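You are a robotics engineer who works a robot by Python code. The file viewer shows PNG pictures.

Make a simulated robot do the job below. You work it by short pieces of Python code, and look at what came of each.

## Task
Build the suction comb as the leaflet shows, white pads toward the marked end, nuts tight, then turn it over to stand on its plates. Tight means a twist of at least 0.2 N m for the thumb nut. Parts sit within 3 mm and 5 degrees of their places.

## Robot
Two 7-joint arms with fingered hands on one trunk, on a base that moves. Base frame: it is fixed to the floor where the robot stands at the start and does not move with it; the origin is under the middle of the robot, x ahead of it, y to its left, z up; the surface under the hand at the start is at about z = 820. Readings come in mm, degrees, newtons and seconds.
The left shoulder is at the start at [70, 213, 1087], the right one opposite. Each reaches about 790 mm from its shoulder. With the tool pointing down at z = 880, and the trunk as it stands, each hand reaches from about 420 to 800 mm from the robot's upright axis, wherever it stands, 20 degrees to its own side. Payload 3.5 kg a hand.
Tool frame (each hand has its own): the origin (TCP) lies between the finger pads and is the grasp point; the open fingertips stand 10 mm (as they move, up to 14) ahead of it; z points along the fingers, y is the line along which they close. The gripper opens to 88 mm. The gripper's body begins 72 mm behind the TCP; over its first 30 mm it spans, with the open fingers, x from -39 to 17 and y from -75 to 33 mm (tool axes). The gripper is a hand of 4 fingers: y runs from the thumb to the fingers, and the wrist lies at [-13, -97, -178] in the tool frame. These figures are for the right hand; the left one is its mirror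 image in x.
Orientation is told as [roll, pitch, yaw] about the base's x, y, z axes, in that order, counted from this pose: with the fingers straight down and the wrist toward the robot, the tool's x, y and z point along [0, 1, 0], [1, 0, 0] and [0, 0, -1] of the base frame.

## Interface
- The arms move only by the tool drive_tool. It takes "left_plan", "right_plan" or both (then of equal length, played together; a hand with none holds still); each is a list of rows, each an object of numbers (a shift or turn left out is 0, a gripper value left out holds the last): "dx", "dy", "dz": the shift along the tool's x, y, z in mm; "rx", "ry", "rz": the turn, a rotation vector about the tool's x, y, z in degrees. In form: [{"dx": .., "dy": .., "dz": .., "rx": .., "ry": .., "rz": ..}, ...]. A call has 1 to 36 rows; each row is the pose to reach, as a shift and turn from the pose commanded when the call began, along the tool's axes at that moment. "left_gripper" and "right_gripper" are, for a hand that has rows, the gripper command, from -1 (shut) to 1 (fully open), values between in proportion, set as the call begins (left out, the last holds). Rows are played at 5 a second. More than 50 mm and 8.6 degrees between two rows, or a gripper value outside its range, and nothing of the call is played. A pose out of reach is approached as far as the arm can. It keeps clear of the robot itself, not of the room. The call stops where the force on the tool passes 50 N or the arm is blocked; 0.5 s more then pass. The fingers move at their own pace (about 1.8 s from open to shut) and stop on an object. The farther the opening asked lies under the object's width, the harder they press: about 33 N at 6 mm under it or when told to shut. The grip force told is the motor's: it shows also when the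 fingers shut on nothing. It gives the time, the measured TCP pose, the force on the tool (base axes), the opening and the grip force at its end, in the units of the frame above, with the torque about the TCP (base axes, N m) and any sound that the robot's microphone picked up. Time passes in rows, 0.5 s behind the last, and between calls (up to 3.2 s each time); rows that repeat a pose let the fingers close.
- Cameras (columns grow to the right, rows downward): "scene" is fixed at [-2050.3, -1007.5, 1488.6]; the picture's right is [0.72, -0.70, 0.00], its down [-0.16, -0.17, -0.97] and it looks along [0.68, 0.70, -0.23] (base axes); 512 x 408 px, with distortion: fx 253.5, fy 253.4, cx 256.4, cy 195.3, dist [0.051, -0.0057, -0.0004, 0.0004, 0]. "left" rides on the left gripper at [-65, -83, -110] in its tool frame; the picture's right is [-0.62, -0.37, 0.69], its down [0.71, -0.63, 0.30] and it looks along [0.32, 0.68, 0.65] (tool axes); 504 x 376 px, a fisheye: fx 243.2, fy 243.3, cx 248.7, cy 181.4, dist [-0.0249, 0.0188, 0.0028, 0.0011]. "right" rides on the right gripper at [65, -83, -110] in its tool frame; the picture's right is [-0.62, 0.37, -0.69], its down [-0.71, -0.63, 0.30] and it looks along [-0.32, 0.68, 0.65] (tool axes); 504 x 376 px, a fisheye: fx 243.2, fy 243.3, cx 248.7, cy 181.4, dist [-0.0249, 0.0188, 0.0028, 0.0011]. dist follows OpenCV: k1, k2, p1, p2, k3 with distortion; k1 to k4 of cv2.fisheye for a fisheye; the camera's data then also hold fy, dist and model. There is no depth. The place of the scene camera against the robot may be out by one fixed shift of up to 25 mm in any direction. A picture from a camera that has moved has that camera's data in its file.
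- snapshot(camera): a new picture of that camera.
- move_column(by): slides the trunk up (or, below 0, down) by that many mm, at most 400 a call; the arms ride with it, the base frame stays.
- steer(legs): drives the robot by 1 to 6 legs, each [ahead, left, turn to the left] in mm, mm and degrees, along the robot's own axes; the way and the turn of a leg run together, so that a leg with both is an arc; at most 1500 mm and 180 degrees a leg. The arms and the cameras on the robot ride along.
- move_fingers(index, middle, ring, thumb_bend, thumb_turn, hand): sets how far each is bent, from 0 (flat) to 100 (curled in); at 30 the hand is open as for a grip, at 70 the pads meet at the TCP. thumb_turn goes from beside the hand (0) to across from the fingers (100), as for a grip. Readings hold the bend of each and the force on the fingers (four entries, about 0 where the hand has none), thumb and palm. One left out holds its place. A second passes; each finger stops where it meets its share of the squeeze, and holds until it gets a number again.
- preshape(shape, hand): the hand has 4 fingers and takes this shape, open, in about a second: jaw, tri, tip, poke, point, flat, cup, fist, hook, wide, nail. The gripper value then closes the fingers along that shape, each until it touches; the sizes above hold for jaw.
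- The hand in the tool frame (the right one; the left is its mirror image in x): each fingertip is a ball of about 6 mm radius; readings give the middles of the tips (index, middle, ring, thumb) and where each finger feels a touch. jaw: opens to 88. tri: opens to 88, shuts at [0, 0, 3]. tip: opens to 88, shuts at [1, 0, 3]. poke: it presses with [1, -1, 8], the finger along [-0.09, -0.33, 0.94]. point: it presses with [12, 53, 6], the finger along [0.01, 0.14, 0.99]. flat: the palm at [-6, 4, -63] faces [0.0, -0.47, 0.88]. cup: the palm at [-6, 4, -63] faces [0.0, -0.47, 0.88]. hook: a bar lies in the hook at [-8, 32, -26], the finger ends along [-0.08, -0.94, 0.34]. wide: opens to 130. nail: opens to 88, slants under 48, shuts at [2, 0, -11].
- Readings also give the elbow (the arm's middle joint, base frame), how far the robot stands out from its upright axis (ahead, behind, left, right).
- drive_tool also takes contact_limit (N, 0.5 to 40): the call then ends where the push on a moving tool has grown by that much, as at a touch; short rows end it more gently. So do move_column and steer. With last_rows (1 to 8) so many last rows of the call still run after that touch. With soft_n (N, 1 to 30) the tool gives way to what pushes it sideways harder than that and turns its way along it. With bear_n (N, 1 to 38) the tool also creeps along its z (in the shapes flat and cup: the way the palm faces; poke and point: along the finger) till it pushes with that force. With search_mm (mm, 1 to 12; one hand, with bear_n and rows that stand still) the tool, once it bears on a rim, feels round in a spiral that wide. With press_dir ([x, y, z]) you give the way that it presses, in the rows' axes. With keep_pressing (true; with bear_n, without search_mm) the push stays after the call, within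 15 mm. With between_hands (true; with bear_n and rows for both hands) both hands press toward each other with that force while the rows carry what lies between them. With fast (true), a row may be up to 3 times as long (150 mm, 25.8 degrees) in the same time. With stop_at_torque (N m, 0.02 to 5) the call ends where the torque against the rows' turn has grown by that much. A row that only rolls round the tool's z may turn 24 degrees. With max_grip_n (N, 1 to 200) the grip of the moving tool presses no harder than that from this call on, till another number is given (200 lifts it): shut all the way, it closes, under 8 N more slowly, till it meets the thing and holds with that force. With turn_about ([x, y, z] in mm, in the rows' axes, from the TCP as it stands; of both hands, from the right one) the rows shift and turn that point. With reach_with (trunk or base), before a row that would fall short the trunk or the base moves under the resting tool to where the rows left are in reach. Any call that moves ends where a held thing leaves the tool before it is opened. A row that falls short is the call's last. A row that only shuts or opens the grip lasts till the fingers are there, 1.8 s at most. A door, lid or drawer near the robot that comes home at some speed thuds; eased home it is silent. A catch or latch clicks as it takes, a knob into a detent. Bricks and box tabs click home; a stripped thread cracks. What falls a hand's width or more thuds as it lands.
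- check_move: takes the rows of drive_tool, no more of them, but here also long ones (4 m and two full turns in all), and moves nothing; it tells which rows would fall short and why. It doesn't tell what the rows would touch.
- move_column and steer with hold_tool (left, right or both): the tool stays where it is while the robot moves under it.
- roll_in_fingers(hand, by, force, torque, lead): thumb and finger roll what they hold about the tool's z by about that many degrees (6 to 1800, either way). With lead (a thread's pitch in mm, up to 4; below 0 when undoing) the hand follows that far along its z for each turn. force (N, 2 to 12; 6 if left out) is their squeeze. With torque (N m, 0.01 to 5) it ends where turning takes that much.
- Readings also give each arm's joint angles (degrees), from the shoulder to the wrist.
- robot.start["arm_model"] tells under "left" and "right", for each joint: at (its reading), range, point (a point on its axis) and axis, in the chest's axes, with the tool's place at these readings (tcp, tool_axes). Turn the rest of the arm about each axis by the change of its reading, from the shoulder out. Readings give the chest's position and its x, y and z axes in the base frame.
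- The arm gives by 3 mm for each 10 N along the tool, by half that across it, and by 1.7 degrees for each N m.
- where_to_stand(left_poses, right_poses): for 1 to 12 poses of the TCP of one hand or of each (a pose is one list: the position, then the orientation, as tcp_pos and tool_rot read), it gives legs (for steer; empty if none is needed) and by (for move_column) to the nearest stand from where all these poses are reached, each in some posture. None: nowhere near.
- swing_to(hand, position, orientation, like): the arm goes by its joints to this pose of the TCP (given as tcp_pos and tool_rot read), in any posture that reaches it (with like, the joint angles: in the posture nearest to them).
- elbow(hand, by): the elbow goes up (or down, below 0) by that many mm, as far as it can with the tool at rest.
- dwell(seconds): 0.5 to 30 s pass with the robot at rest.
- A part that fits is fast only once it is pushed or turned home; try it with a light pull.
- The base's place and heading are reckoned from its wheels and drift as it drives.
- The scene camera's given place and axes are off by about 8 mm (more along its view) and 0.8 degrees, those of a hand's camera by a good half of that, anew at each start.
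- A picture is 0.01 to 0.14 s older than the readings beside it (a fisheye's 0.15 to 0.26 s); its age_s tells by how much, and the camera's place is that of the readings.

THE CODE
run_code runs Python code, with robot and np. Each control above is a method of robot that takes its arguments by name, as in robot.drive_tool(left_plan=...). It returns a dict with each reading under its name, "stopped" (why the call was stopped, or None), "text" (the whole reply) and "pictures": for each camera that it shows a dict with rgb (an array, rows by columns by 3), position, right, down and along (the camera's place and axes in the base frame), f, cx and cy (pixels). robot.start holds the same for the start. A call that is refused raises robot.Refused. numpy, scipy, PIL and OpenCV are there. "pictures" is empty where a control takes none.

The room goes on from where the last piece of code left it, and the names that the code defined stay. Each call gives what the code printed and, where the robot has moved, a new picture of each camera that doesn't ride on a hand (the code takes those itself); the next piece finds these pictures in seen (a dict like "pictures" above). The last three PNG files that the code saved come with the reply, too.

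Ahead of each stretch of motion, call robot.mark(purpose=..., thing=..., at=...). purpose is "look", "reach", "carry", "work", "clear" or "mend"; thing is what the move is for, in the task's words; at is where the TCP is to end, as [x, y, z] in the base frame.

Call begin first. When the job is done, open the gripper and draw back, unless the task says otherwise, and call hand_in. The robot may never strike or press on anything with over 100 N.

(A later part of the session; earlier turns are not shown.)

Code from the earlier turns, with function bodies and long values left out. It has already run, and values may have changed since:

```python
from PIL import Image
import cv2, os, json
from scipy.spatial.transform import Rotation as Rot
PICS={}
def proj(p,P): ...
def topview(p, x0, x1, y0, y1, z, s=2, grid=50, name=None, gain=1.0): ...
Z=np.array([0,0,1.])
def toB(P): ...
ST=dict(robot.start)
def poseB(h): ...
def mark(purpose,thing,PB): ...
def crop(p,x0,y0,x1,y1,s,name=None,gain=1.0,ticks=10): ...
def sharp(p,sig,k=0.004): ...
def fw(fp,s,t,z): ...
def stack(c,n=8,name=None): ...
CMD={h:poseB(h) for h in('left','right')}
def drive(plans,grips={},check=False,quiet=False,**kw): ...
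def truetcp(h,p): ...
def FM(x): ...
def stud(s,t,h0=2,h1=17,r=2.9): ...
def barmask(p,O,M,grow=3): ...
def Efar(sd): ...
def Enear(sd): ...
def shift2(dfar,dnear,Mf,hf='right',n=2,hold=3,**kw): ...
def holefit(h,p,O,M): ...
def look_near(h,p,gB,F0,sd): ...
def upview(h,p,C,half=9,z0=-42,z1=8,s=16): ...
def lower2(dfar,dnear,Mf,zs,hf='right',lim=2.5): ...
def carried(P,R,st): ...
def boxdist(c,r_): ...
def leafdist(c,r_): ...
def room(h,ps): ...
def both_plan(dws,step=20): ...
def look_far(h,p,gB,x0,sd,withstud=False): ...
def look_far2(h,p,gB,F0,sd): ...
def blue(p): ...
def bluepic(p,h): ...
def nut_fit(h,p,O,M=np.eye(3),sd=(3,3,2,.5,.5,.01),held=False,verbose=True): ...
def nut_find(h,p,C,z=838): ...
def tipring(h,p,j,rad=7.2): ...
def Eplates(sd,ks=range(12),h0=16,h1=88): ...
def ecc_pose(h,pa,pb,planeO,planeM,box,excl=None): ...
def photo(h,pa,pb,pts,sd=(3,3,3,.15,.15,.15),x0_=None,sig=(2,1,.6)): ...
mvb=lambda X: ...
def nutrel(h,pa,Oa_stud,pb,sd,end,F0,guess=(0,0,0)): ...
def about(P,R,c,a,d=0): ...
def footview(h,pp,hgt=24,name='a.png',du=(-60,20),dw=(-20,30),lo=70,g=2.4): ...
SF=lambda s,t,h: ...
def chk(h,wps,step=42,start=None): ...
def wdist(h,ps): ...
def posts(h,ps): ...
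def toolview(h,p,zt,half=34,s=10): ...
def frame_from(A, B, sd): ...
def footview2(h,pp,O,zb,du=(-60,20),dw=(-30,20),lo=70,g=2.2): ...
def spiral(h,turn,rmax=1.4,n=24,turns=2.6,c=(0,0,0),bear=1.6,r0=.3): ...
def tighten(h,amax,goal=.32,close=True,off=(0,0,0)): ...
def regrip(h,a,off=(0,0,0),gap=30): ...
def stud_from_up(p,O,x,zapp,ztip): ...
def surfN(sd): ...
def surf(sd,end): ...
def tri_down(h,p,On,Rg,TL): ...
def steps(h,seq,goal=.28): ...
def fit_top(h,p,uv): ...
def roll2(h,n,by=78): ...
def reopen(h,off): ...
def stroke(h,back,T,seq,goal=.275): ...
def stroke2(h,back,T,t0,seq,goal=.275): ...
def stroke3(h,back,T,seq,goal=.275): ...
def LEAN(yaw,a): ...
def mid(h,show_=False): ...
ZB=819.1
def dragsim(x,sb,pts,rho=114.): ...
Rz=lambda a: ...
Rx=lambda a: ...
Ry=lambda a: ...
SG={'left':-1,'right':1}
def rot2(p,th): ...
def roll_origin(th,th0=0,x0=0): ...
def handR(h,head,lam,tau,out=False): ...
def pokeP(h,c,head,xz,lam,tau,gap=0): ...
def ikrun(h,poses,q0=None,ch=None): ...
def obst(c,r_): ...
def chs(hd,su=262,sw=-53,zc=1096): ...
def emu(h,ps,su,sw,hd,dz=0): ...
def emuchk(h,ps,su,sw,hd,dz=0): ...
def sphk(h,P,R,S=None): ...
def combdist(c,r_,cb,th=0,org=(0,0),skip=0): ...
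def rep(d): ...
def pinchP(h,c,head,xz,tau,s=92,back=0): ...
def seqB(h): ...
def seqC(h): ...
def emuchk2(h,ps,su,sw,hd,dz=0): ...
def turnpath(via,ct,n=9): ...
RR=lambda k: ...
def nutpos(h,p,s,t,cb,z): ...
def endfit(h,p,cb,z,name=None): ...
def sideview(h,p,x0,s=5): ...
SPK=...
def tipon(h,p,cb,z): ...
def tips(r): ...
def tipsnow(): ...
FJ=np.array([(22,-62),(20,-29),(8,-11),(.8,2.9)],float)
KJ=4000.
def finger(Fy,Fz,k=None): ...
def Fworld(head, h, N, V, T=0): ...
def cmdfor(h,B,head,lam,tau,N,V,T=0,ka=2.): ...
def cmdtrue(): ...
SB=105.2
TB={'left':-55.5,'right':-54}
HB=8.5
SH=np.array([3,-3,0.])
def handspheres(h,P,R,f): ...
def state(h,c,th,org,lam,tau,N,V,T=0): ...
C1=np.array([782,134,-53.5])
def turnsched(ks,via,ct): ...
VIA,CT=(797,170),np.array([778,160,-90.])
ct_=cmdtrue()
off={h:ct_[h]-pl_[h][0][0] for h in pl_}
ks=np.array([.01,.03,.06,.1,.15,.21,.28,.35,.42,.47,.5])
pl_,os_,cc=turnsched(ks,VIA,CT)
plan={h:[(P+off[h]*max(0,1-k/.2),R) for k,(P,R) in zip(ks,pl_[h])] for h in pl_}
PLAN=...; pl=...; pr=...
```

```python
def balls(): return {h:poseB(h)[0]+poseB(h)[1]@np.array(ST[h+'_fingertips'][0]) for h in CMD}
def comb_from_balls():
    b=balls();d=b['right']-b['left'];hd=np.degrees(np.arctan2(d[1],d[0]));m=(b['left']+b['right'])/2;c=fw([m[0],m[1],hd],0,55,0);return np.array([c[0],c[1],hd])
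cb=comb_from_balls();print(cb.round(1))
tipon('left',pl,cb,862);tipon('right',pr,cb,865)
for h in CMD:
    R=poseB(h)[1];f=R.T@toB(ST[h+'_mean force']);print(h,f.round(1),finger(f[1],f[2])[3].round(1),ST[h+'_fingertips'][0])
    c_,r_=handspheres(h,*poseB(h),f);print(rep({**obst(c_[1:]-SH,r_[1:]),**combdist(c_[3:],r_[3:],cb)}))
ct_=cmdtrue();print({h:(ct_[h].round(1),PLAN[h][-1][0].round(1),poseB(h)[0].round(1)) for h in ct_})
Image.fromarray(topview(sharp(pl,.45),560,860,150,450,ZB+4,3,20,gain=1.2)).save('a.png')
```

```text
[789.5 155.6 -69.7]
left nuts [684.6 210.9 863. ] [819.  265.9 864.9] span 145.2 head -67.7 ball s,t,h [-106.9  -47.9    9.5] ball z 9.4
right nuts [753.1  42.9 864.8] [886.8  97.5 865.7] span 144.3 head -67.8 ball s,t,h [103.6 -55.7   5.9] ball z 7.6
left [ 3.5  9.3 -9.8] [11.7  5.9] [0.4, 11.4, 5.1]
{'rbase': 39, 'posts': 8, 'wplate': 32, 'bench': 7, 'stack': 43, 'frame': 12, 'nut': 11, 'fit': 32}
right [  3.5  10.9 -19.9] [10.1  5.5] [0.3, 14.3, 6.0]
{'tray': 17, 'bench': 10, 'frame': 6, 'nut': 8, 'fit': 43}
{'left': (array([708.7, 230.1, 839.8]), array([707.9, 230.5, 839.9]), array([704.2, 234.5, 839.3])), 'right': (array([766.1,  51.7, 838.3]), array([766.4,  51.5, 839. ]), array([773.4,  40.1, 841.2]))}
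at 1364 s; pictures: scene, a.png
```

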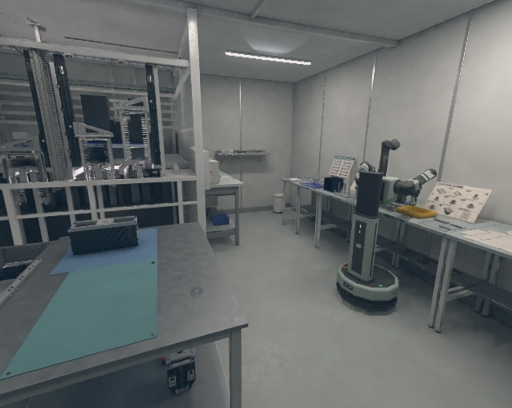

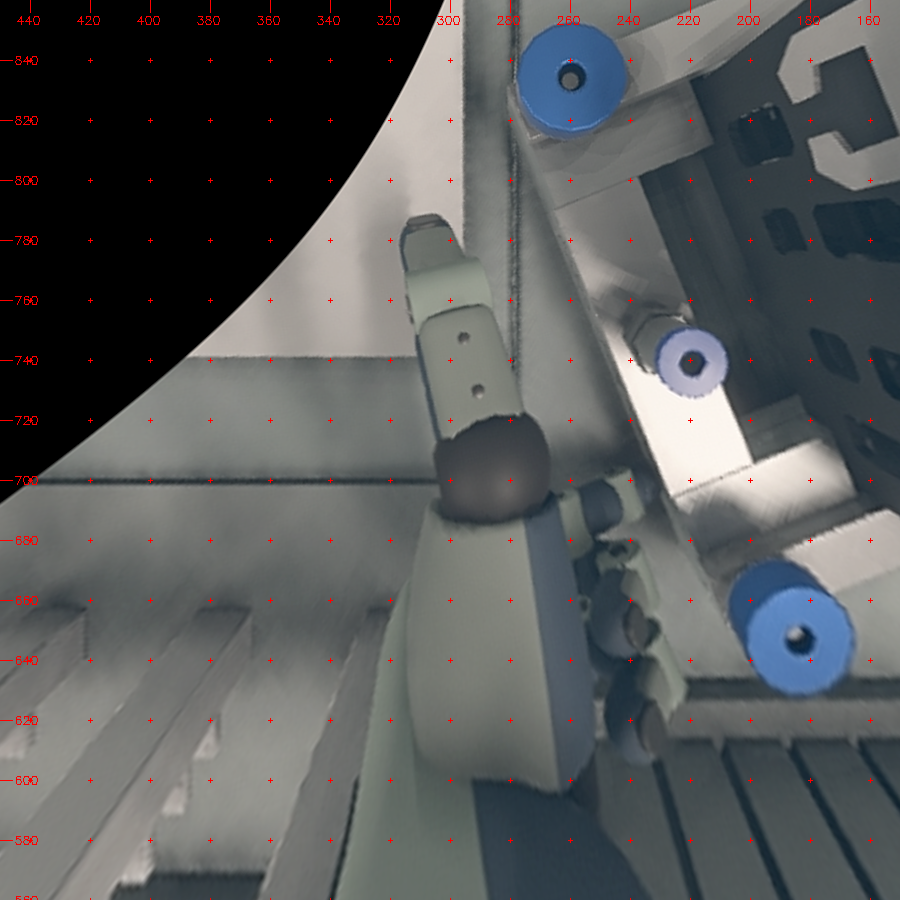

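```python
TB={'left':-48,'right':-55.5};HB=9;SB=106.2;SH=np.array([2,-1,0.])
C2=np.array([786,154.3,-67.8]);CT=np.array([783,162,-91.])
def turn2(ks):
    pl={'left':[],'right':[]};os_={'left':[],'right':[]}
    for k in ks:
        c=C2+k*(CT-C2)+np.array([4,0,0])*np.sin(np.pi*k)
        for h in pl:
            lam=np.interp(k,[0,.4,1],[48,49,57]) if h=='left' else np.interp(k,[0,1],[50,57]);tau=np.interp(k,[0,.3,1],[-9.2,-9.2,-2]) if h=='left' else 0
            cm,o=state(h,c,0,(0,0),lam,tau,np.interp(k,[0,.15],[18,20]),np.interp(k,[0,.3],[1,-1]));pl[h].append(cm);os_[h].append(o)
    return pl,os_
pl_,os_=turn2(np.linspace(0,1,9))
for h in os_: print(h,rep({k:min(o[k] for o in os_[h]) for k in os_[h][0]}),[round(o['posts']) for o in os_[h]])
off={h:ct_[h]-pl_[h][0][0] for h in pl_};print(off)
for h in CMD: CMD[h]=(ct_[h],PLAN[h][-1][1])
ks=np.array([.01,.04,.1,.2,.32,.45,.58,.71,.83,.93,.98,1])
pl_,os_=turn2(ks)
plan={h:[(P+off[h]*max(0,1-k/.4),R) for k,(P,R) in zip(ks,pl_[h])] for h in pl_}
for h in plan: plan[h]+=[plan[h][-1]]*2
if drive(plan,check=True) and min(o['posts'] for o in os_['left'])>4:
    mark('carry','suction comb',plan['left'][-1][0])
    r=drive(plan,bear_n=20,between_hands=True);tips(r);PLAN=plan
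    pl=stack('left',6,'B7_l');pr=stack('right',6,'B7_r')
    Image.fromarray(np.hstack([cv2.resize(p['rgb'].astype(np.uint8),None,fx=1.8,fy=1.8,interpolation=cv2.INTER_CUBIC) for p in(pl,pr)])).save('a.png')
    cb=comb_from_balls();print(cb.round(1));tipon('left',pl,cb+[-3,0,2],862);tipon('right',pr,cb+[-3,0,2],865)
```

```text
left {'teeth': 42, 'rbase': 38, 'posts': 11, 'wplate': -2, 'handle': 38, 'bench': 7, 'frame': 12, 'nut': 9, 'fit': 36} [11, 14, 18, 21, 22, 25, 28, 32, 35]
right {'tray': 10, 'bench': 7, 'frame': 7, 'nut': 7, 'fit': 43} [306, 300, 296, 292, 288, 284, 279, 274, 269]
{'left': array([ 0.21100377,  7.80945168, -2.82573579]), 'right': array([-3.39141429,  5.11688793, -3.27335201])}
every row is in reach
t 1367.2 stopped None
left B [736.  265.  843.7] rpyB [ 4.2 55.4 93.2] F [-2.1 19.8 -0.6] T [ 0.38  0.05 -0.01] open 94.5 grip 10.3 q [118.9, 32.0, 28.3, 80.0, 35.2, -46.7, 44.6]
right B [729.3  57.6 843.7] rpyB [  0.6  55.2 -91.2] F [  5.3 -24.2   1.2] T [-0.42 -0.11  0.  ] open 94.5 grip 12.3 q [111.7, 15.0, 57.7, 100.7, 41.8, -12.8, 100.3]
   > left_mean force: [4.5, 19.94, 0.12]
   > left_touch: [[-0.1, 15.0, 8.1], -, -, -]
   > right_mean force: [-3.98, -24.24, 1.26]
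   > right_touch: [[0.1, 15.5, 7.6], -, -, -]
left ball [734.5 268.8 827.2] tip [0.8, 15.8, 6.2] ff [20.0, 0.0, 0.1, 0.0, 0.0, 0.0] touch [[-0.1, 15.0, 8.1], None, None, None] meanF [-3.4 20.2  0.1]
right ball [729.3  53.9 827.3] tip [0.0, 15.6, 6.3] ff [24.2, 0.0, 0.1, 0.0, 0.0, 0.0] touch [[0.1, 15.5, 7.6], None, None, None] meanF [  5.5 -23.9   1.3]
[786.9 160.  -91.4]
left nuts [708.2 247.8 863.7] [853.6 254.7 865.7] span 145.5 head -87.3 ball s,t,h [-107.   -45.7    9.2] ball z 9.8
right nuts [714.6  68.2 863.8] [859.6  73.4 865.4] span 145.1 head -88.0 ball s,t,h [103.3 -58.5   8.3] ball z 9.0
at 1367 s; pictures: scene, a.png
```

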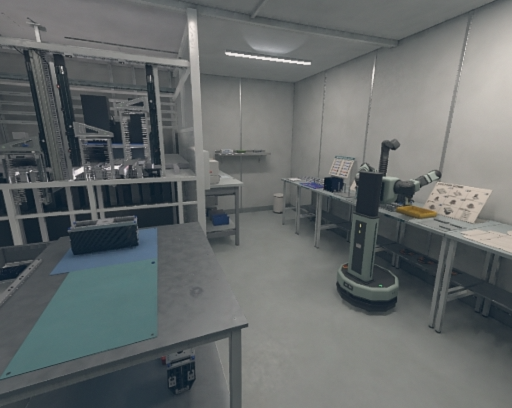

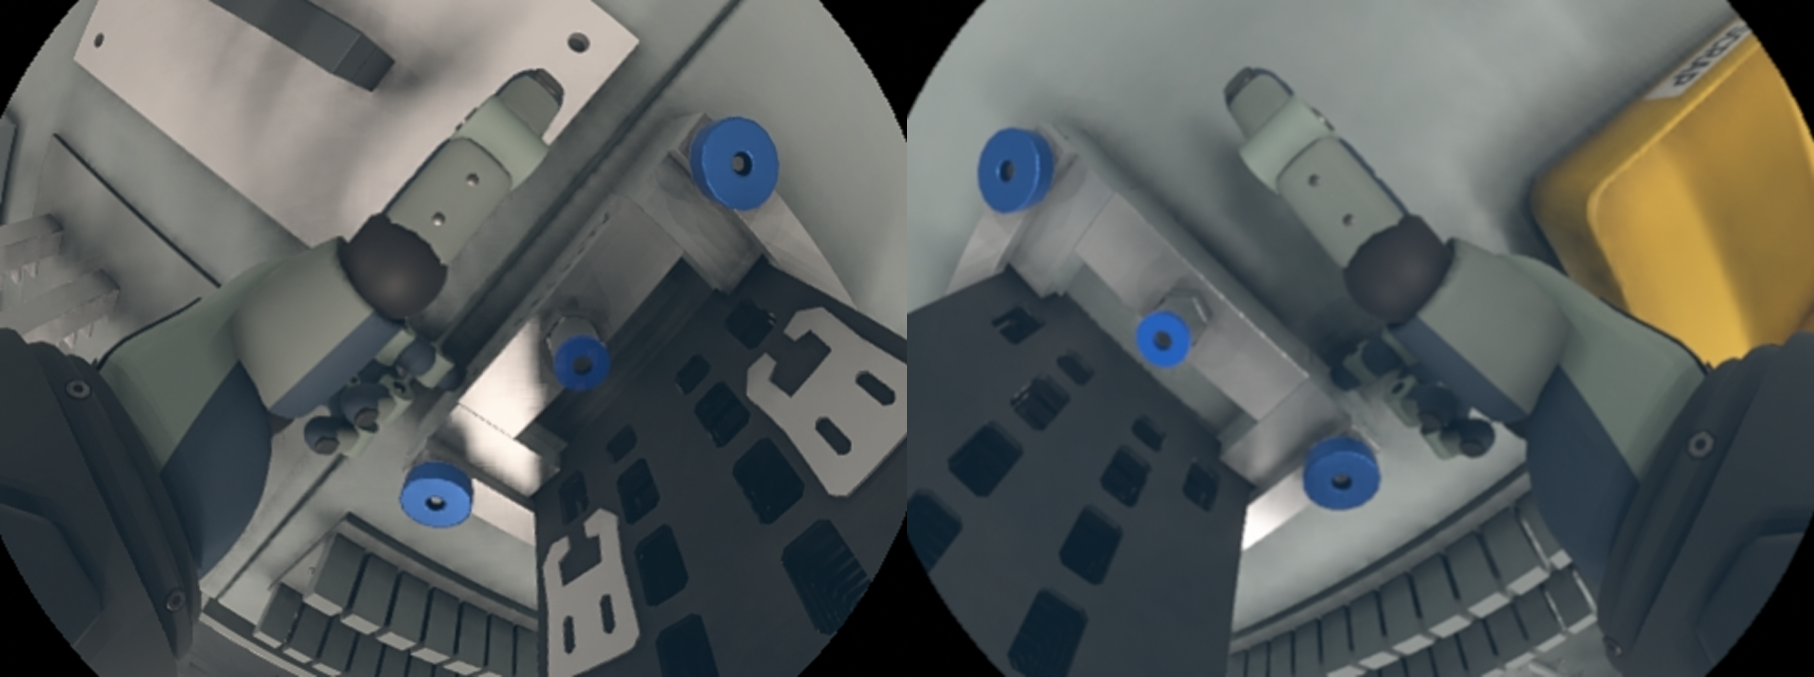

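```python
ct_=cmdtrue()
for h in CMD:
    P,R=poseB(h);Fm=toB(ST[h+'_mean force']);f=R.T@Fm
    print(h,'F',Fm.round(1),'meas-cmd',(P-ct_[h]).round(1),'plan-cmd',(PLAN[h][-1][0]-ct_[h]).round(1),'rot',np.degrees(Rot.from_matrix(R@PLAN[h][-1][1].T).as_rotvec()).round(2),[finger(f[1],f[2],k)[3].round(1).tolist() for k in(4000,3700)],ST[h+'_fingertips'][0])
    c_,r_=handspheres(h,P,R,f);print(rep({**obst(c_[1:]-SH,r_[1:]),**combdist(c_[3:],r_[3:],np.array([784,161,-87.6]))}))
print(rep({i:obst(c_[i:i+1]-SH,r_[i:i+1])['tray'] for i in range(len(r_))}))
c_,r_=handspheres('left',*poseB('left'),poseB('left')[1].T@toB(ST['left_mean force']));print(rep({i:obst(c_[i:i+1]-SH,r_[i:i+1])['wplate'] for i in range(len(r_))}))
```

```text
left F [-3.4 20.2  0.1] meas-cmd [-1.7  9.7 -0.6] plan-cmd [-1.   1.1  0.2] rot [1.53 0.37 0.68] [[13.8, 6.3], [15.9, 6.6]] [0.8, 15.8, 6.2]
{'posts': 35, 'wplate': 0, 'handle': 40, 'bench': 8, 'frame': 16, 'nut': 19, 'fit': 42}
right F [  5.5 -23.9   1.3] meas-cmd [  4.4 -12.7  -0.6] plan-cmd [ 0.5 -0.9  0.2] rot [-1.81 -0.3  -0.7 ] [[15.4, 6.5], [18.3, 6.8]] [0.0, 15.6, 6.3]
{'tray': 22, 'bench': 7, 'frame': 6, 'nut': 6}
{3: 23, 6: 41, 7: 25, 8: 25, 9: 24, 16: 22}
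{0: 26, 1: 10, 2: 0, 3: 16, 4: 13, 5: 24, 6: 23, 7: 19, 8: 29, 11: 27, 12: 35, 15: 41, 16: 43}
at 1367 s; pictures: scene
```

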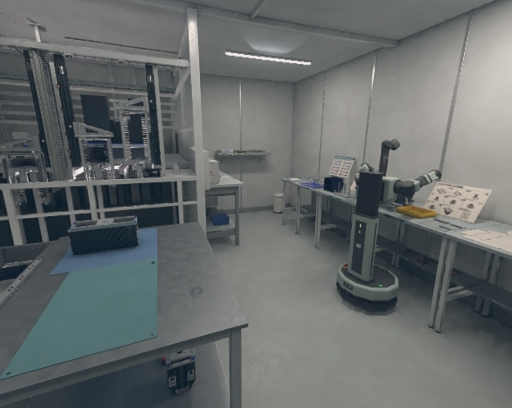

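```python
KJ=3850.;TB={'left':-45.7,'right':-58.5};HB=8.5;SB=107.4;CB=np.array([785,161,-89.3]);WT=22.
def cmd3(h,B,Rc,Fw,ka=2.):
    R=Rc
    for it in range(4):
        f=R.T@Fw;tp=finger(f[1],f[2])[3];tip=np.array([SG[h]*(2.5-.22*min(tp[0],11))+f[0]/3.,tp[0],tp[1]]);M=np.cross(R@tip,Fw)/1000;R=Rot.from_rotvec(np.radians(4.2)*M).as_matrix()@Rc
    P=B-R@tip;return (P-Fw/ka,Rc),(P,R),tip
def rollstate(th,lam,tau,N,load=1.,dx=0,hb=None):
    org=roll_origin(th)+[dx,0];hb=HB if hb is None else hb;xz={h:org+rot2((TB[h],hb),th) for h in SG};B={h:fw(CB,SG[h]*SB,xz[h][0],ZB+xz[h][1]) for h in SG}
    n=B['right']-B['left'];n/=np.linalg.norm(n);a=np.radians(CB[2]+90);ln=np.array([np.cos(a),np.sin(a),0])
    pv=rot2((80.3,0),th);r_=rot2((-52,hb),th)-pv;Ft=load*max(WT*(pv[0]-rot2((0,35),th)[0]),0)/np.linalg.norm(r_)/2;e=np.array([r_[1],-r_[0]])/np.linalg.norm(r_);out={}
    for h in SG:
        Fw=SG[h]*N*n-Ft*(e[0]*ln+e[1]*Z);cm,me,tip=cmd3(h,B[h],handR(h,CB[2]-1.5,lam,tau[h] if isinstance(tau,dict) else tau),Fw)
        cs_,rr=handspheres(h,*me,me[1].T@Fw);o=obst(cs_[1:]-SH,rr[1:]);o.update(combdist(cs_[3:]*1,rr[3:],CB,th,org));out[h]=(cm,me,tip,o,Fw,B[h])
    return out
TAU0={'left':-2,'right':0}
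s0=rollstate(0,57,TAU0,22,0)
for h in SG: print(h,'model now',s0[h][0][0].round(1),'true',ct_[h].round(1))
seq=[(0,57,22.5,.15),(0,57,23.3,.4),(0,58,24,.65),(0,59,24.6,.85),(.8,60,25,1),(2.2,60,25,1),(3.4,60,25,1)]
sts=[rollstate(th,lam,TAU0,N,ld) for th,lam,N,ld in seq]
for h in SG: print(h,[s[h][0][0].round().tolist() for s in sts[::2]],sts[-1][h][2].round(1),rep({k:min(s[h][3][k] for s in sts) for k in s0[h][3]}))
```

```text
left model now [737.7 252.5 845.8] true [737.7 255.3 844.3]
right model now [728.6  68.3 845.8] true [724.9  70.4 844.3]
left [[738.0, 250.0, 850.0], [738.0, 243.0, 860.0], [738.0, 240.0, 867.0], [739.0, 240.0, 873.0]] [-0.2 36.9  6. ] {'posts': 37, 'wplate': 3, 'bench': 9, 'stack': 45, 'frame': 9, 'nut': 9, 'fit': 38}
right [[729.0, 71.0, 850.0], [729.0, 78.0, 860.0], [729.0, 81.0, 867.0], [730.0, 80.0, 873.0]] [-0.4 36.7  6.1] {'tray': 25, 'bench': 9, 'stack': 45, 'frame': 7, 'nut': 4}
at 1367 s; pictures: none, as the robot has not moved
```

```python
CB=np.array([783.5,163.4,-89.6])
s0=rollstate(0,57,TAU0,22,0);off={h:ct_[h]-s0[h][0][0] for h in SG};print(off)
sts=[rollstate(th,lam,TAU0,N,ld) for th,lam,N,ld in seq]
for h in CMD: CMD[h]=(ct_[h],PLAN[h][-1][1])
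plan={h:[(s[h][0][0]+off[h]*max(0,1-(i+1)/4),s[h][0][1]) for i,s in enumerate(sts)] for h in SG}
for h in plan: plan[h]+=[plan[h][-1]]*2
mark('work','suction comb',plan['left'][-1][0])
r=drive(plan);tips(r);PLAN=plan
for h in SG: print('model ball',sts[-1][h][5].round(1),'tip',sts[-1][h][2].round(1),'F',sts[-1][h][4].round(1))
pl=stack('left',4,'B8_l');pr=stack('right',4,'B8_r')
Image.fromarray(np.hstack([cv2.resize(p['rgb'].astype(np.uint8),None,fx=1.8,fy=1.8,interpolation=cv2.INTER_CUBIC) for p in(pl,pr)])).save('a.png')
```

```text
{'left': array([ 0.99164926,  0.11844418, -1.49888282]), 'right': array([-1.70911505, -0.57770374, -1.56761385])}
t 1369.1 stopped None
left B [739.1 257.3 868.2] rpyB [ 4.2 57.3 93.7] F [ 1.3 29.1 -9.6] T [ 0.75 -0.05 -0.07] open 98.9 grip 14.5 q [122.0, 32.7, 29.2, 81.4, 36.3, -48.8, 45.7]
right B [730.6  68.  867.8] rpyB [ -0.2  57.  -92.3] F [  0.5 -28.6  -5.5] T [-0.75 -0.04  0.09] open 99.6 grip 14.5 q [113.7, 15.9, 59.7, 101.3, 42.0, -14.6, 101.7]
   > left_mean force: [12.12, 25.7, -9.23]
   > left_touch: [[0.5, 29.9, 8.0], -, -, -]
   > right_mean force: [-10.38, -25.89, -5.25]
   > right_touch: [[-1.3, 29.4, 8.7], -, -, -]
left ball [736.4 269.5 838.5] tip [1.5, 31.6, 5.8] ff [28.5, 0.0, 0.0, 0.0, 0.0, 0.0] touch [[0.5, 29.9, 8.0], None, None, None] meanF [ 1.5 28.4 -9.2]
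right ball [727.7  56.6 838.2] tip [-2.4, 31.1, 6.5] ff [28.4, 0.0, 0.0, 0.0, 0.0, 0.0] touch [[-1.3, 29.4, 8.7], None, None, None] meanF [  0.2 -27.9  -5.2]
model ball [737.8 270.5 835.1] tip [-0.2 36.9  6. ] F [ 0.5 25.  -6.5]
model ball [726.5  55.6 835.8] tip [-0.4 36.7  6.1] F [ -2.1 -25.   -6.3]
at 1369 s; pictures: scene, a.png
```

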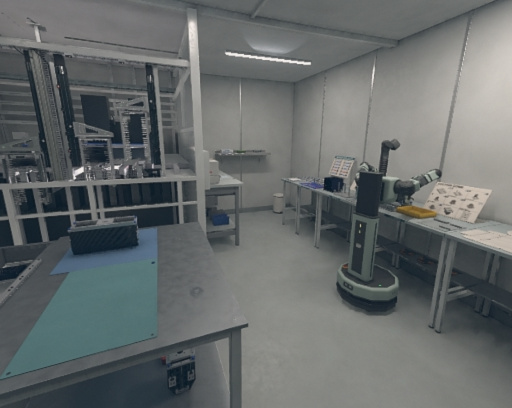

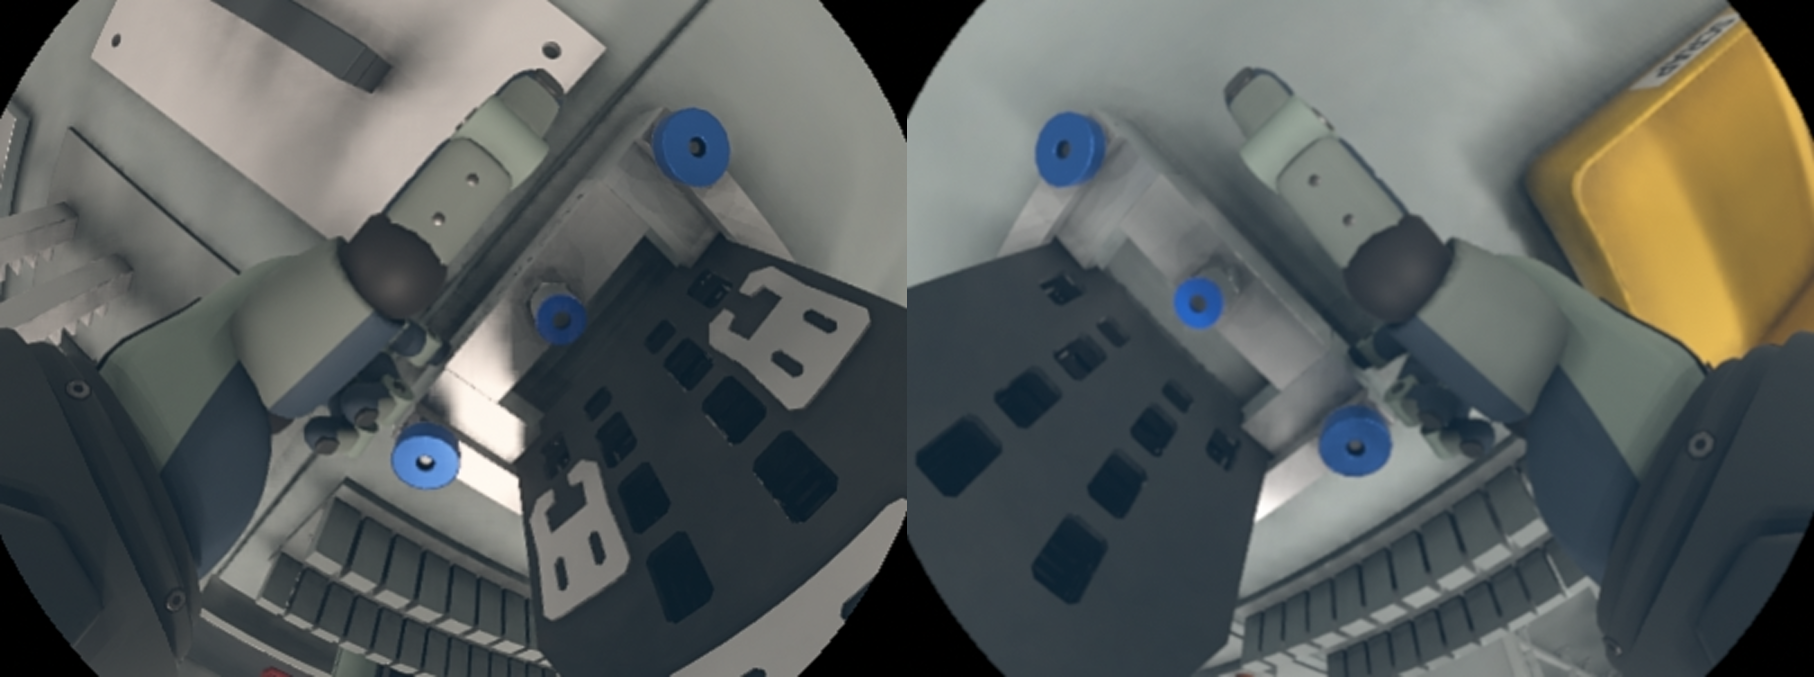

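```python
def combM(hd,th):
    return Rz(hd+90)@Ry(th)@Rz(-90)   # columns: s,t,h axes
def combpt(cb,th,org,s,t,hh):
    xz=np.array(org)+rot2(np.stack(np.broadcast_arrays(t,hh),-1),th);return fw(cb,s,xz[...,0],ZB+xz[...,1])
def rims(h,p,cb,th,org,name=None):
    M=combM(cb[2],th);o=[];allp=[]
    for t in(-73,73):
        O=combpt(cb,th,org,SG[h]*90,t,44.5)
        if abs(th)<15: O=nut_find(h,p,O,O[2])
        O_,M_,pts=nut_fit(h,p,O,M,sd=(4,4,4,2,2,.01),verbose=False);o.append(O_);allp.append(pts)
    a,b=o;d=b-a;tt=d/np.linalg.norm(d);th_=np.degrees(-np.arcsin(tt[2]));hd=np.degrees(np.arctan2(d[1],d[0]))-90;M=combM(hd,th_)
    P,R=truetcp(h,p);B=P+R@np.array(ST[h+'_fingertips'][0]);q=(B-a)@M+[SG[h]*90,-73,44]
    print(h,a.round(1),b.round(1),'span',np.linalg.norm(d).round(1),'roll',round(th_,1),'head',round(hd,1),'ball',q.round(1));return np.vstack(allp)
for nm in('B7','B8'):
    if nm=='B7': continue
    a=rims('left',PICS[nm+'_l'],CB,3,roll_origin(3));b=rims('right',PICS[nm+'_r'],CB,3,roll_origin(3))
ims=[crop(sharp(p,s_),x0,150,x0+130,280,6,gain=1.5,ticks=0) for p,s_,x0 in((pl,.45,160),(pr,.7,205))]
Image.fromarray(np.hstack(ims)).save('a.png')
for h,p in(('left',pl),('right',pr)): print(truetcp(h,p)[0].round(1))
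```

```text
left [711.4 251.  872.5] [856.7 255.3 865.6] span 145.6 roll 2.7 head -88.3 ball [-107.5  -47.1   12. ]
right [715.9  70.4 874.2] [860.3  73.1 866.2] span 144.7 roll 3.2 head -88.9 ball [103.1 -58.8   8.7]
[737.9 257.1 868.9]
[731.1  68.9 867.8]
at 1369 s; pictures: a.png
```

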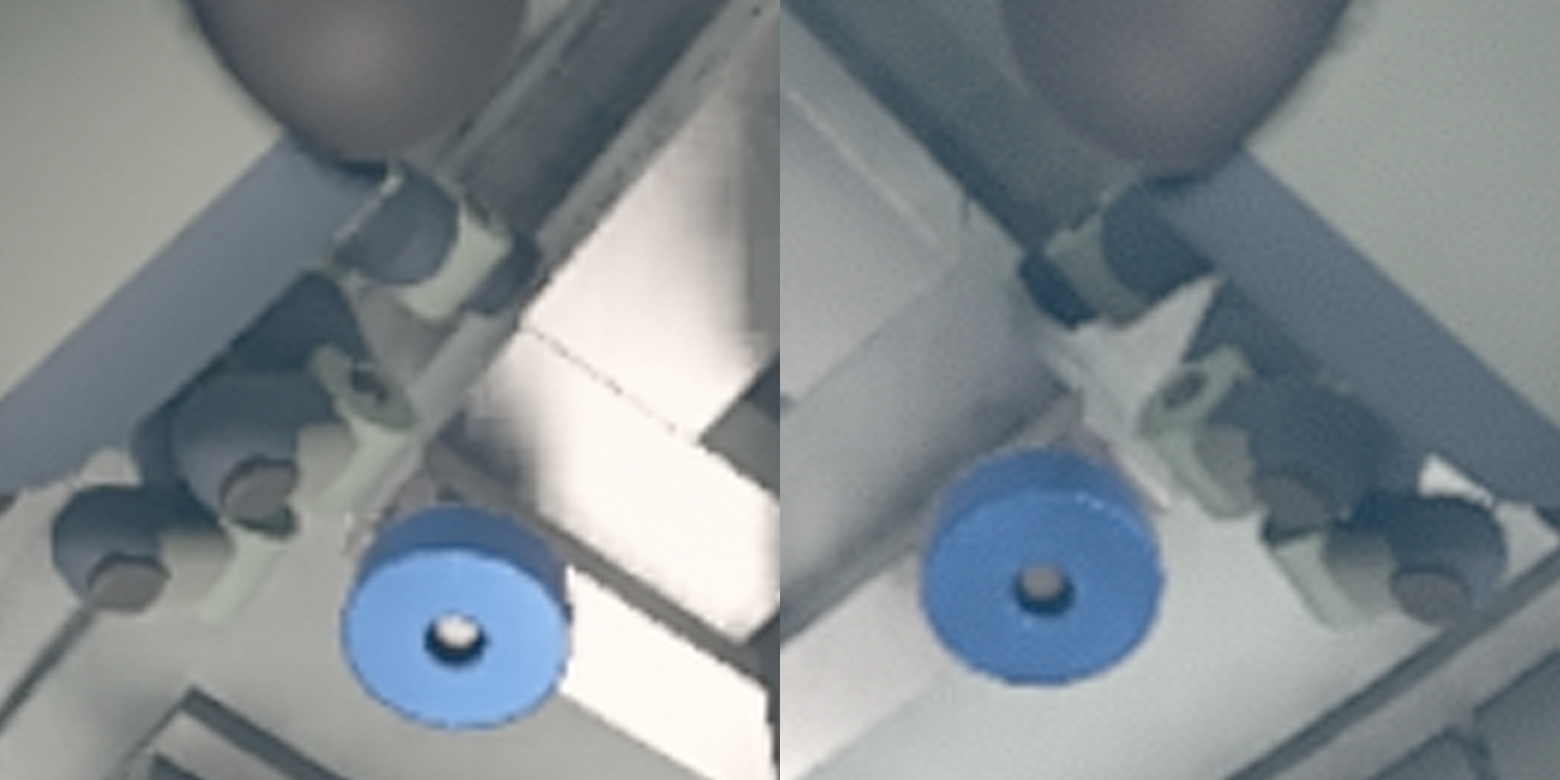

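```python
def taus(th): return {'left':np.interp(th,[0,25,60,110],[-2,-2,17,42]),'right':np.interp(th,[0,30,60,110],[0,0,10,32])}
def lamf(th): return np.interp(th,[0,25,60,110],[60,60,53,48])
def rollplan(ths,N=25,hb=None):
    sts=[rollstate(th,lamf(th),taus(th),N,1,hb=hb) for th in ths];return {h:[s[h][0] for s in sts] for h in SG},sts
ths=np.array([4.5,7,10.5,14.5,19,23.5,28,32.5,37,41.5,46,50.5,54.5,58,60.5,62])
plan,sts=rollplan(ths)
for h in SG:
    plan[h]=[(P+Z*SG[h]*1.8*np.interp(th,[0,5,30,60],[0,1,1,0]),R) for th,(P,R) in zip(ths,plan[h])];plan[h]+=[plan[h][-1]]*2
    print(h,rep({k:min(s[h][3][k] for s in sts) for k in s0[h][3]}),wdist(h,plan[h])[::4],CMD[h][0].round(1),PLAN[h][-1][0].round(1),plan[h][0][0].round(1),plan[h][-1][0].round(1))
for h in CMD: CMD[h]=PLAN[h][-1]
rest,sts2=rollplan(np.arange(66,112,5.))
for h in SG: print(h,rep({k:min(s[h][3][k] for s in sts2) for k in s0[h][3]}),wdist(h,rest[h]),rest[h][-1][0].round())
drive({h:plan[h]+rest[h] for h in SG},check=True)
```

```text
left {'posts': 38, 'wplate': 17, 'bench': 22, 'stack': 45, 'frame': -2, 'nut': 1, 'fit': 42} [476 484 479 471 469] [739.1 257.3 868.2] [738.2 242.8 872.5] [738.7 242.9 873.2] [802.5 243.4 962.5]
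right {'tray': 40, 'bench': 23, 'frame': 5, 'nut': 2} [415 420 435 452 460] [730.6  68.  867.8] [728.4  83.1 873. ] [728.9  82.9 877.1] [803.1  79.8 969.2]
left {'frame': 1, 'nut': 21} [469 470 472 473 475 478 481 484 487 493] [903. 241. 980.]
right {'frame': 7, 'nut': 22} [463 467 472 477 482 487 492 498 504 511] [912.  88. 992.]
every row is in reach
at 1369 s; pictures: scene
```

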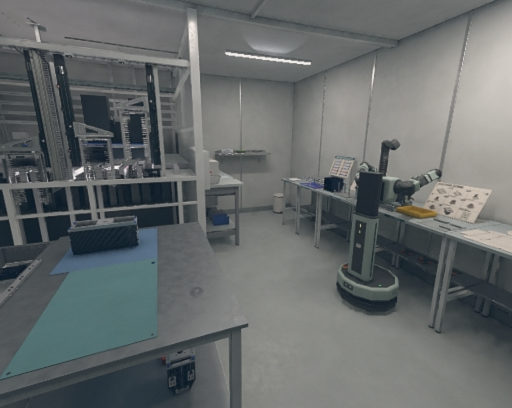

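```python
def taus(th): return {'left':np.interp(th,[0,30,60,110],[-2,-2,10,32]),'right':np.interp(th,[0,35,60,110],[0,0,8,30])}
def lamf(th): return np.interp(th,[0,30,60,110],[60,60,57,54])
plan,sts=rollplan(ths)
for h in SG:
    plan[h]=[(P+Z*SG[h]*1.8*np.interp(th,[0,5,30,60],[0,1,1,0]),R) for th,(P,R) in zip(ths,plan[h])];plan[h]+=[plan[h][-1]]*2
rest,sts2=rollplan(np.arange(66,112,5.))
if drive({h:plan[h]+rest[h] for h in SG},check=True):
    mark('work','suction comb',plan['left'][-1][0])
    r=drive(plan);tips(r);PLAN=plan
    for h in SG: print('model ball',sts[-1][h][5].round(1),'tip',sts[-1][h][2].round(1),'F',sts[-1][h][4].round(1))
    pl=stack('left',4,'B9_l');pr=stack('right',4,'B9_r')
    Image.fromarray(np.hstack([cv2.resize(p['rgb'].astype(np.uint8),None,fx=1.8,fy=1.8,interpolation=cv2.INTER_CUBIC) for p in(pl,pr)])).save('a.png')
```

```text
every row is in reach
t 1372.8 stopped None
left B [805.3 263.1 960.7] rpyB [-18.4  53.5  74.8] F [ 0.7 25.1 -3.4] T [0.58 0.02 0.11] open 97.3 grip 12.4 q [128.1, 28.8, 31.0, 72.5, 35.1, -50.7, 44.9]
right B [805.4  62.4 964.2] rpyB [ 14.7  54.5 -79.7] F [ -1.9 -21.8   0.6] T [-0.44  0.06 -0.04] open 95.4 grip 11.1 q [124.5, 12.4, 58.0, 87.4, 46.4, -26.1, 93.9]
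   > left_mean force: [10.42, 23.18, -2.83]
   > left_touch: [[0.9, 23.6, 7.8], -, -, -]
   > right_mean force: [-9.98, -20.3, 0.63]
   > right_touch: [[-0.8, 18.3, 8.4], -, -, -]
left ball [808.9 272.8 936.2] tip [1.1, 25.9, 6.2] ff [25.1, 0.1, 0.0, 0.1, 0.0, 0.0] touch [[0.9, 23.6, 7.8], None, None, None] meanF [ 0.8 25.4 -2.8]
right ball [806.2  56.2 945.8] tip [-1.7, 18.6, 5.4] ff [21.8, 0.1, 0.0, 0.0, 0.1, 0.1] touch [[-0.8, 18.3, 8.4], None, None, None] meanF [ -1.5 -22.6   0.6]
model ball [811.4 271.  934.3] tip [ 0.2 28.1  7.1] F [ 0.  25.  -1.5]
model ball [806.9  56.2 945.6] tip [-0.  19.9  7. ] F [ -1.  -25.    1.1]
at 1373 s; pictures: scene, a.png
```

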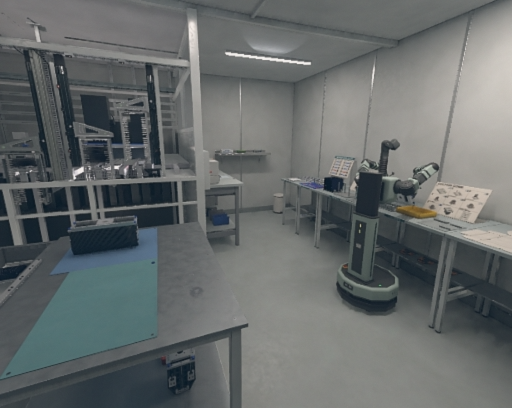

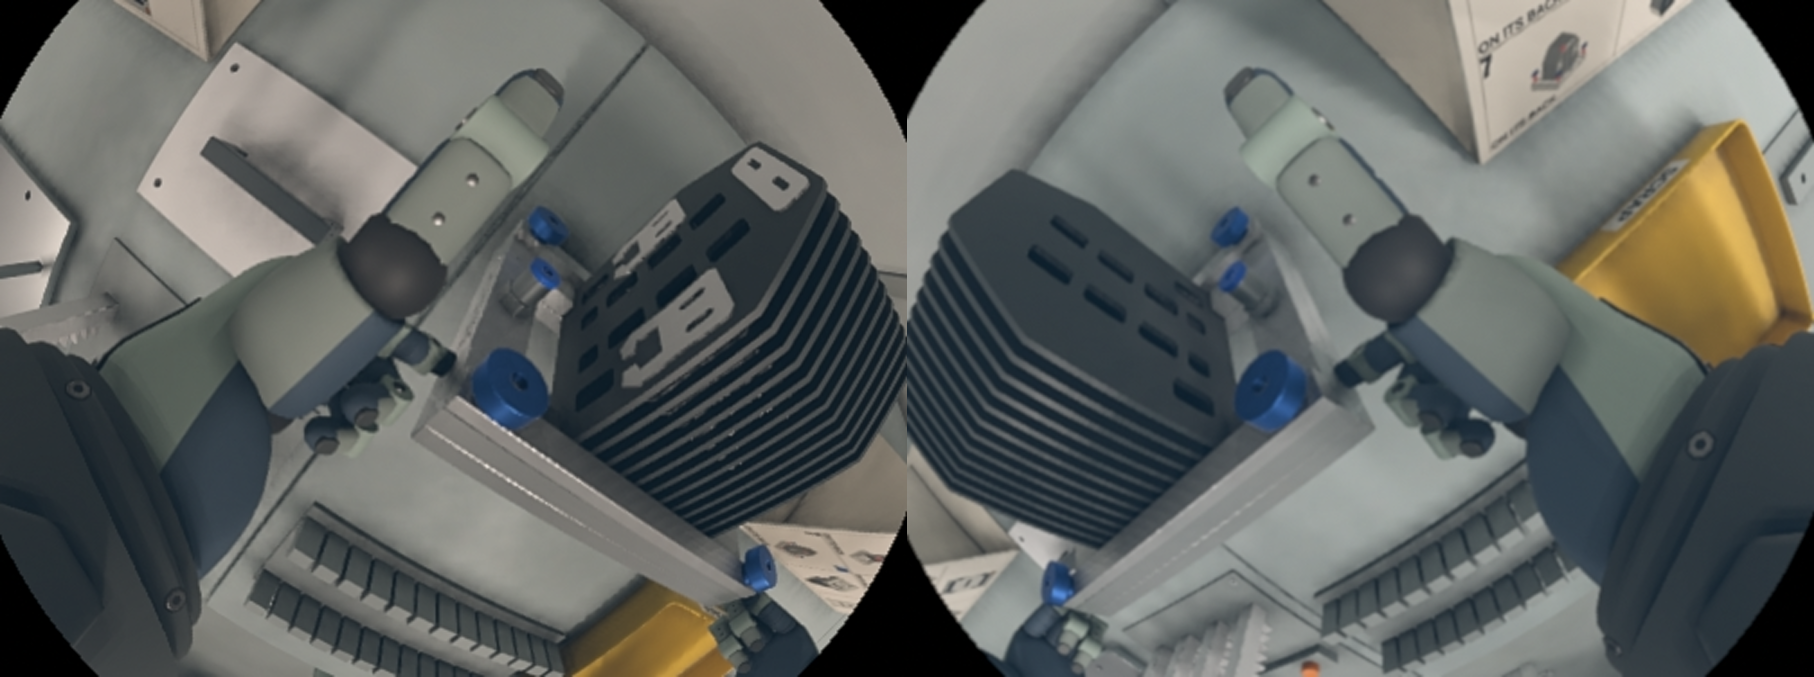

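```python
SE=102.5
def comb_edges(h):
    g=SG[h];E=[]
    def seg(a,b,n=12,tag=0): E.append((np.array(a,float),np.array(b,float),n,tag))
    for t in(-80.3,80.3):
        seg((g*SE,t,0),(g*SE,t,22),3);seg((-SE,t,0),(SE,t,0),20)
    seg((g*SE,-80.3,0),(g*SE,80.3,0),20);seg((g*SE,-60,22),(g*SE,60,22),14)
    pts=[(-62,30),(-62,116),(-33,162),(33,162),(62,116),(62,30)]
    for a,b in zip(pts[:-1],pts[1:]): seg((g*56,*a),(g*56,*b),10,1)
    return E
def wire(h):
    P=[np.linspace(a,b,n) for a,b,n,_ in comb_edges(h)];a=np.radians(np.arange(0,360,15))
    for s in(-90,90):
        for t in(-73,73): P.append(np.c_[s+12.5*np.cos(a),t+12.5*np.sin(a),44+0*a]);P.append(np.array([[s,t,44.]]))
    P.append(np.array([[SG[h]*90,0,49.]]))
    return np.vstack(P)
def poseof(cb,th,org): return combpt(cb,th,org,0,0,0),combM(cb[2],th)
def showwire(h,p,O,M,box=None,s=3):
    uv=proj(p,wire(h)@M.T+O);x0,y0,x1,y1=box or (0,0,503,375);im=crop(sharp(p,.6,.015),x0,y0,x1,y1,s,gain=1.3,ticks=0)
    for a in uv: cv2.circle(im,(int(round((a[0]-x0)*s)),int(round((a[1]-y0)*s))),1,(255,0,0),-1)
    return im
O,M=poseof(CB,61,roll_origin(61))
Image.fromarray(showwire('left',pl,O,M,(200,50,503,375),3)).save('a.png');Image.fromarray(showwire('right',pr,O,M,(0,50,303,375),3)).save('b.png')
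```

```text
at 1373 s; pictures: a.png, b.png
```

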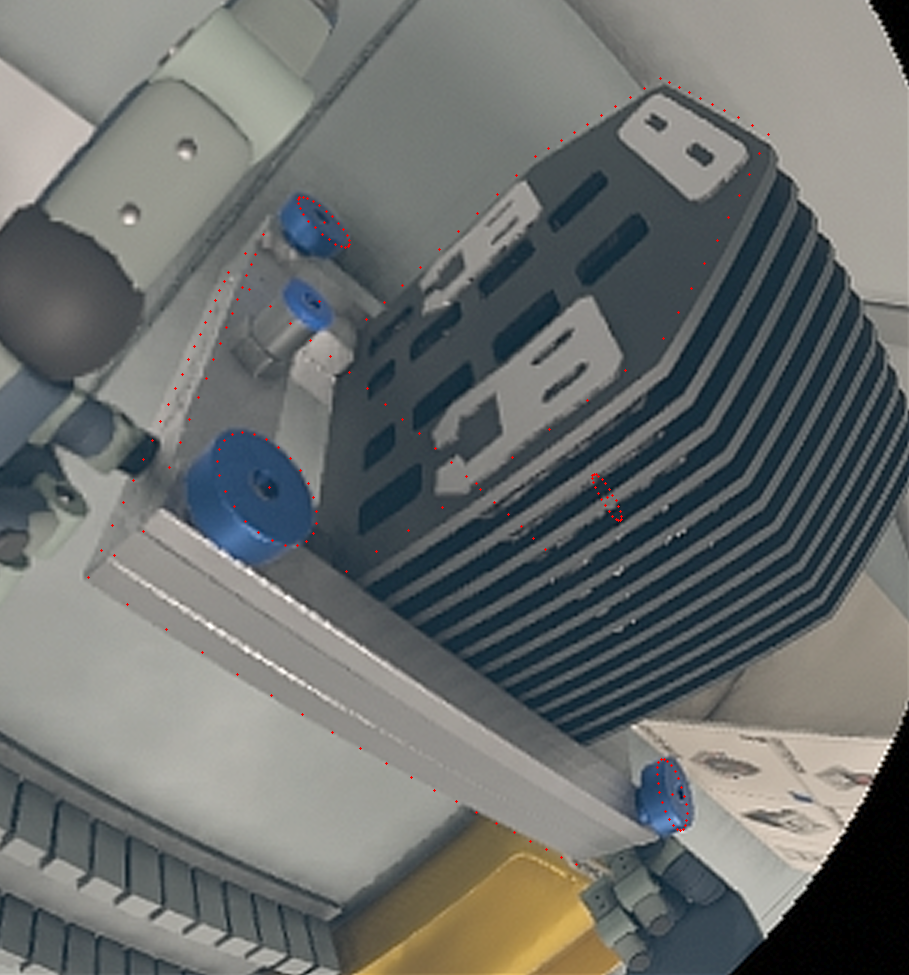

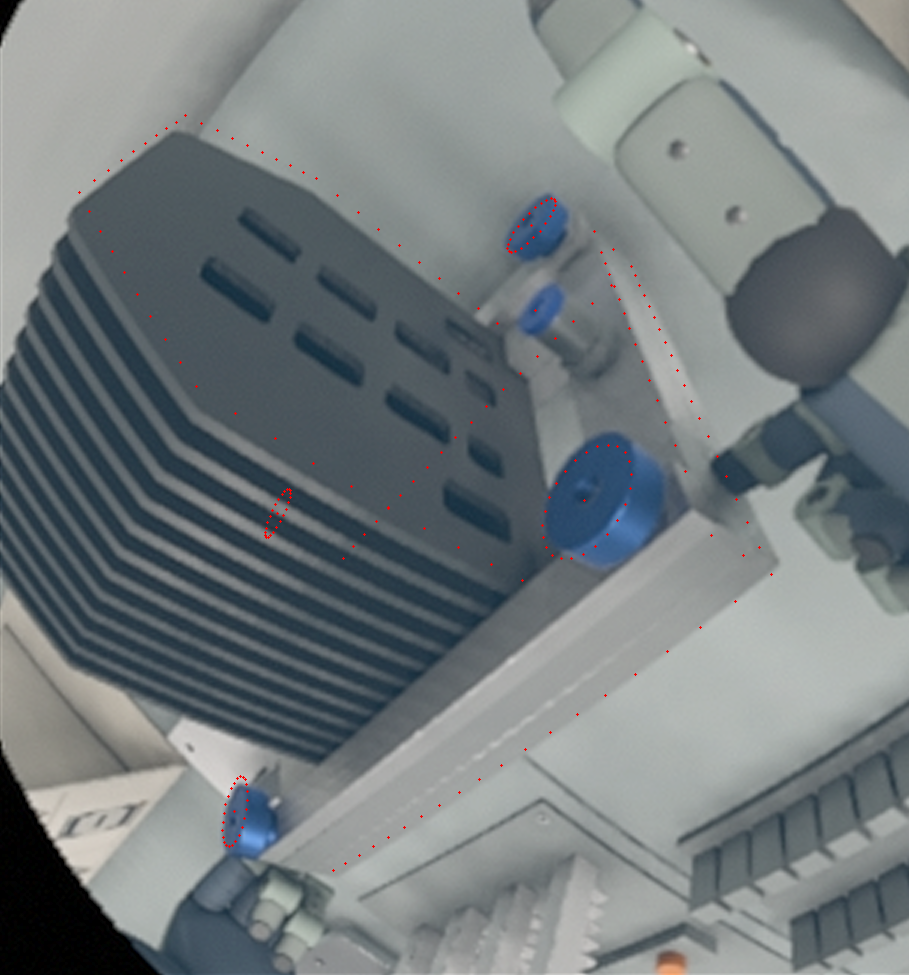

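```python
ths=np.array([63,65.5,69.5,74,78.5,82.5,86.5,90.5,94.5,98.5,102,104.5,106.5,107.8,108.6])
plan,sts=rollplan(ths,N=24,hb=9.5)
for h in SG: plan[h]+=[plan[h][-1]]*3
for h in CMD: CMD[h]=PLAN[h][-1];print(CMD[h][0].round(1),plan[h][0][0].round(1),plan[h][-1][0].round(1))
if drive(plan,check=True):
    mark('work','suction comb',plan['left'][-1][0])
    r=drive(plan);tips(r);PLAN=plan
    for h in SG: print('model ball',sts[-1][h][5].round(1),'tip',sts[-1][h][2].round(1),'F',sts[-1][h][4].round(1))
    pl=stack('left',4,'B10_l');pr=stack('right',4,'B10_r')
    O,M=poseof(CB,108.2,roll_origin(108.2))
    Image.fromarray(showwire('left',pl,O,M,(150,20,503,375),2.8)).save('a.png');Image.fromarray(showwire('right',pr,O,M,(0,20,353,375),2.8)).save('b.png')
```

```text
[806.3 247.9 961.6] [809.3 250.  961. ] [904.1 249.1 977.7]
[804.5  74.5 965.2] [807.6  72.9 964.7] [910.4  77.9 986. ]
every row is in reach
t 1376.5 stopped None
left B [903.4 264.6 977.3] rpyB [-44.6  43.   56. ] F [-0.7 23.9 -1.5] T [0.45 0.09 0.22] open 96.9 grip 12.2 q [119.8, 26.6, 36.9, 60.6, 23.9, -37.9, 44.1]
right B [913.   67.1 985.2] rpyB [ 42.8  44.  -59. ] F [  0.5 -19.5  -2.2] T [-0.31  0.06 -0.14] open 95.4 grip 9.5 q [123.0, 4.2, 49.9, 71.8, 42.1, -15.5, 84.5]
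   > left_mean force: [8.29, 22.52, -1.56]
   > left_touch: [[1.6, 22.8, 7.8], -, -, -]
   > right_mean force: [-7.25, -18.33, -2.28]
   > right_touch: [[-0.7, 18.0, 7.9], -, -, -]
left ball [914.4 273.7 957.4] tip [0.8, 23.6, 6.5] ff [24.0, 0.0, 0.0, 0.0, 0.1, 0.0] touch [[1.6, 22.8, 7.8], None, None, None] meanF [-0.9 24.  -1.6]
right ball [920.2  59.9 968.6] tip [-1.7, 18.6, 5.4] ff [19.9, 0.1, 0.0, 0.0, 0.0, 0.0] touch [[-0.7, 18.0, 7.9], None, None, None] meanF [  0.2 -19.7  -2.3]
model ball [916.7 271.7 955.1] tip [ 0.5 26.6  7.2] F [-0.6 24.  -1.4]
model ball [922.3  57.  967.3] tip [ 0.6 23.2  7.2] F [  0.6 -24.    1.4]
at 1377 s; pictures: scene, a.png, b.png
```

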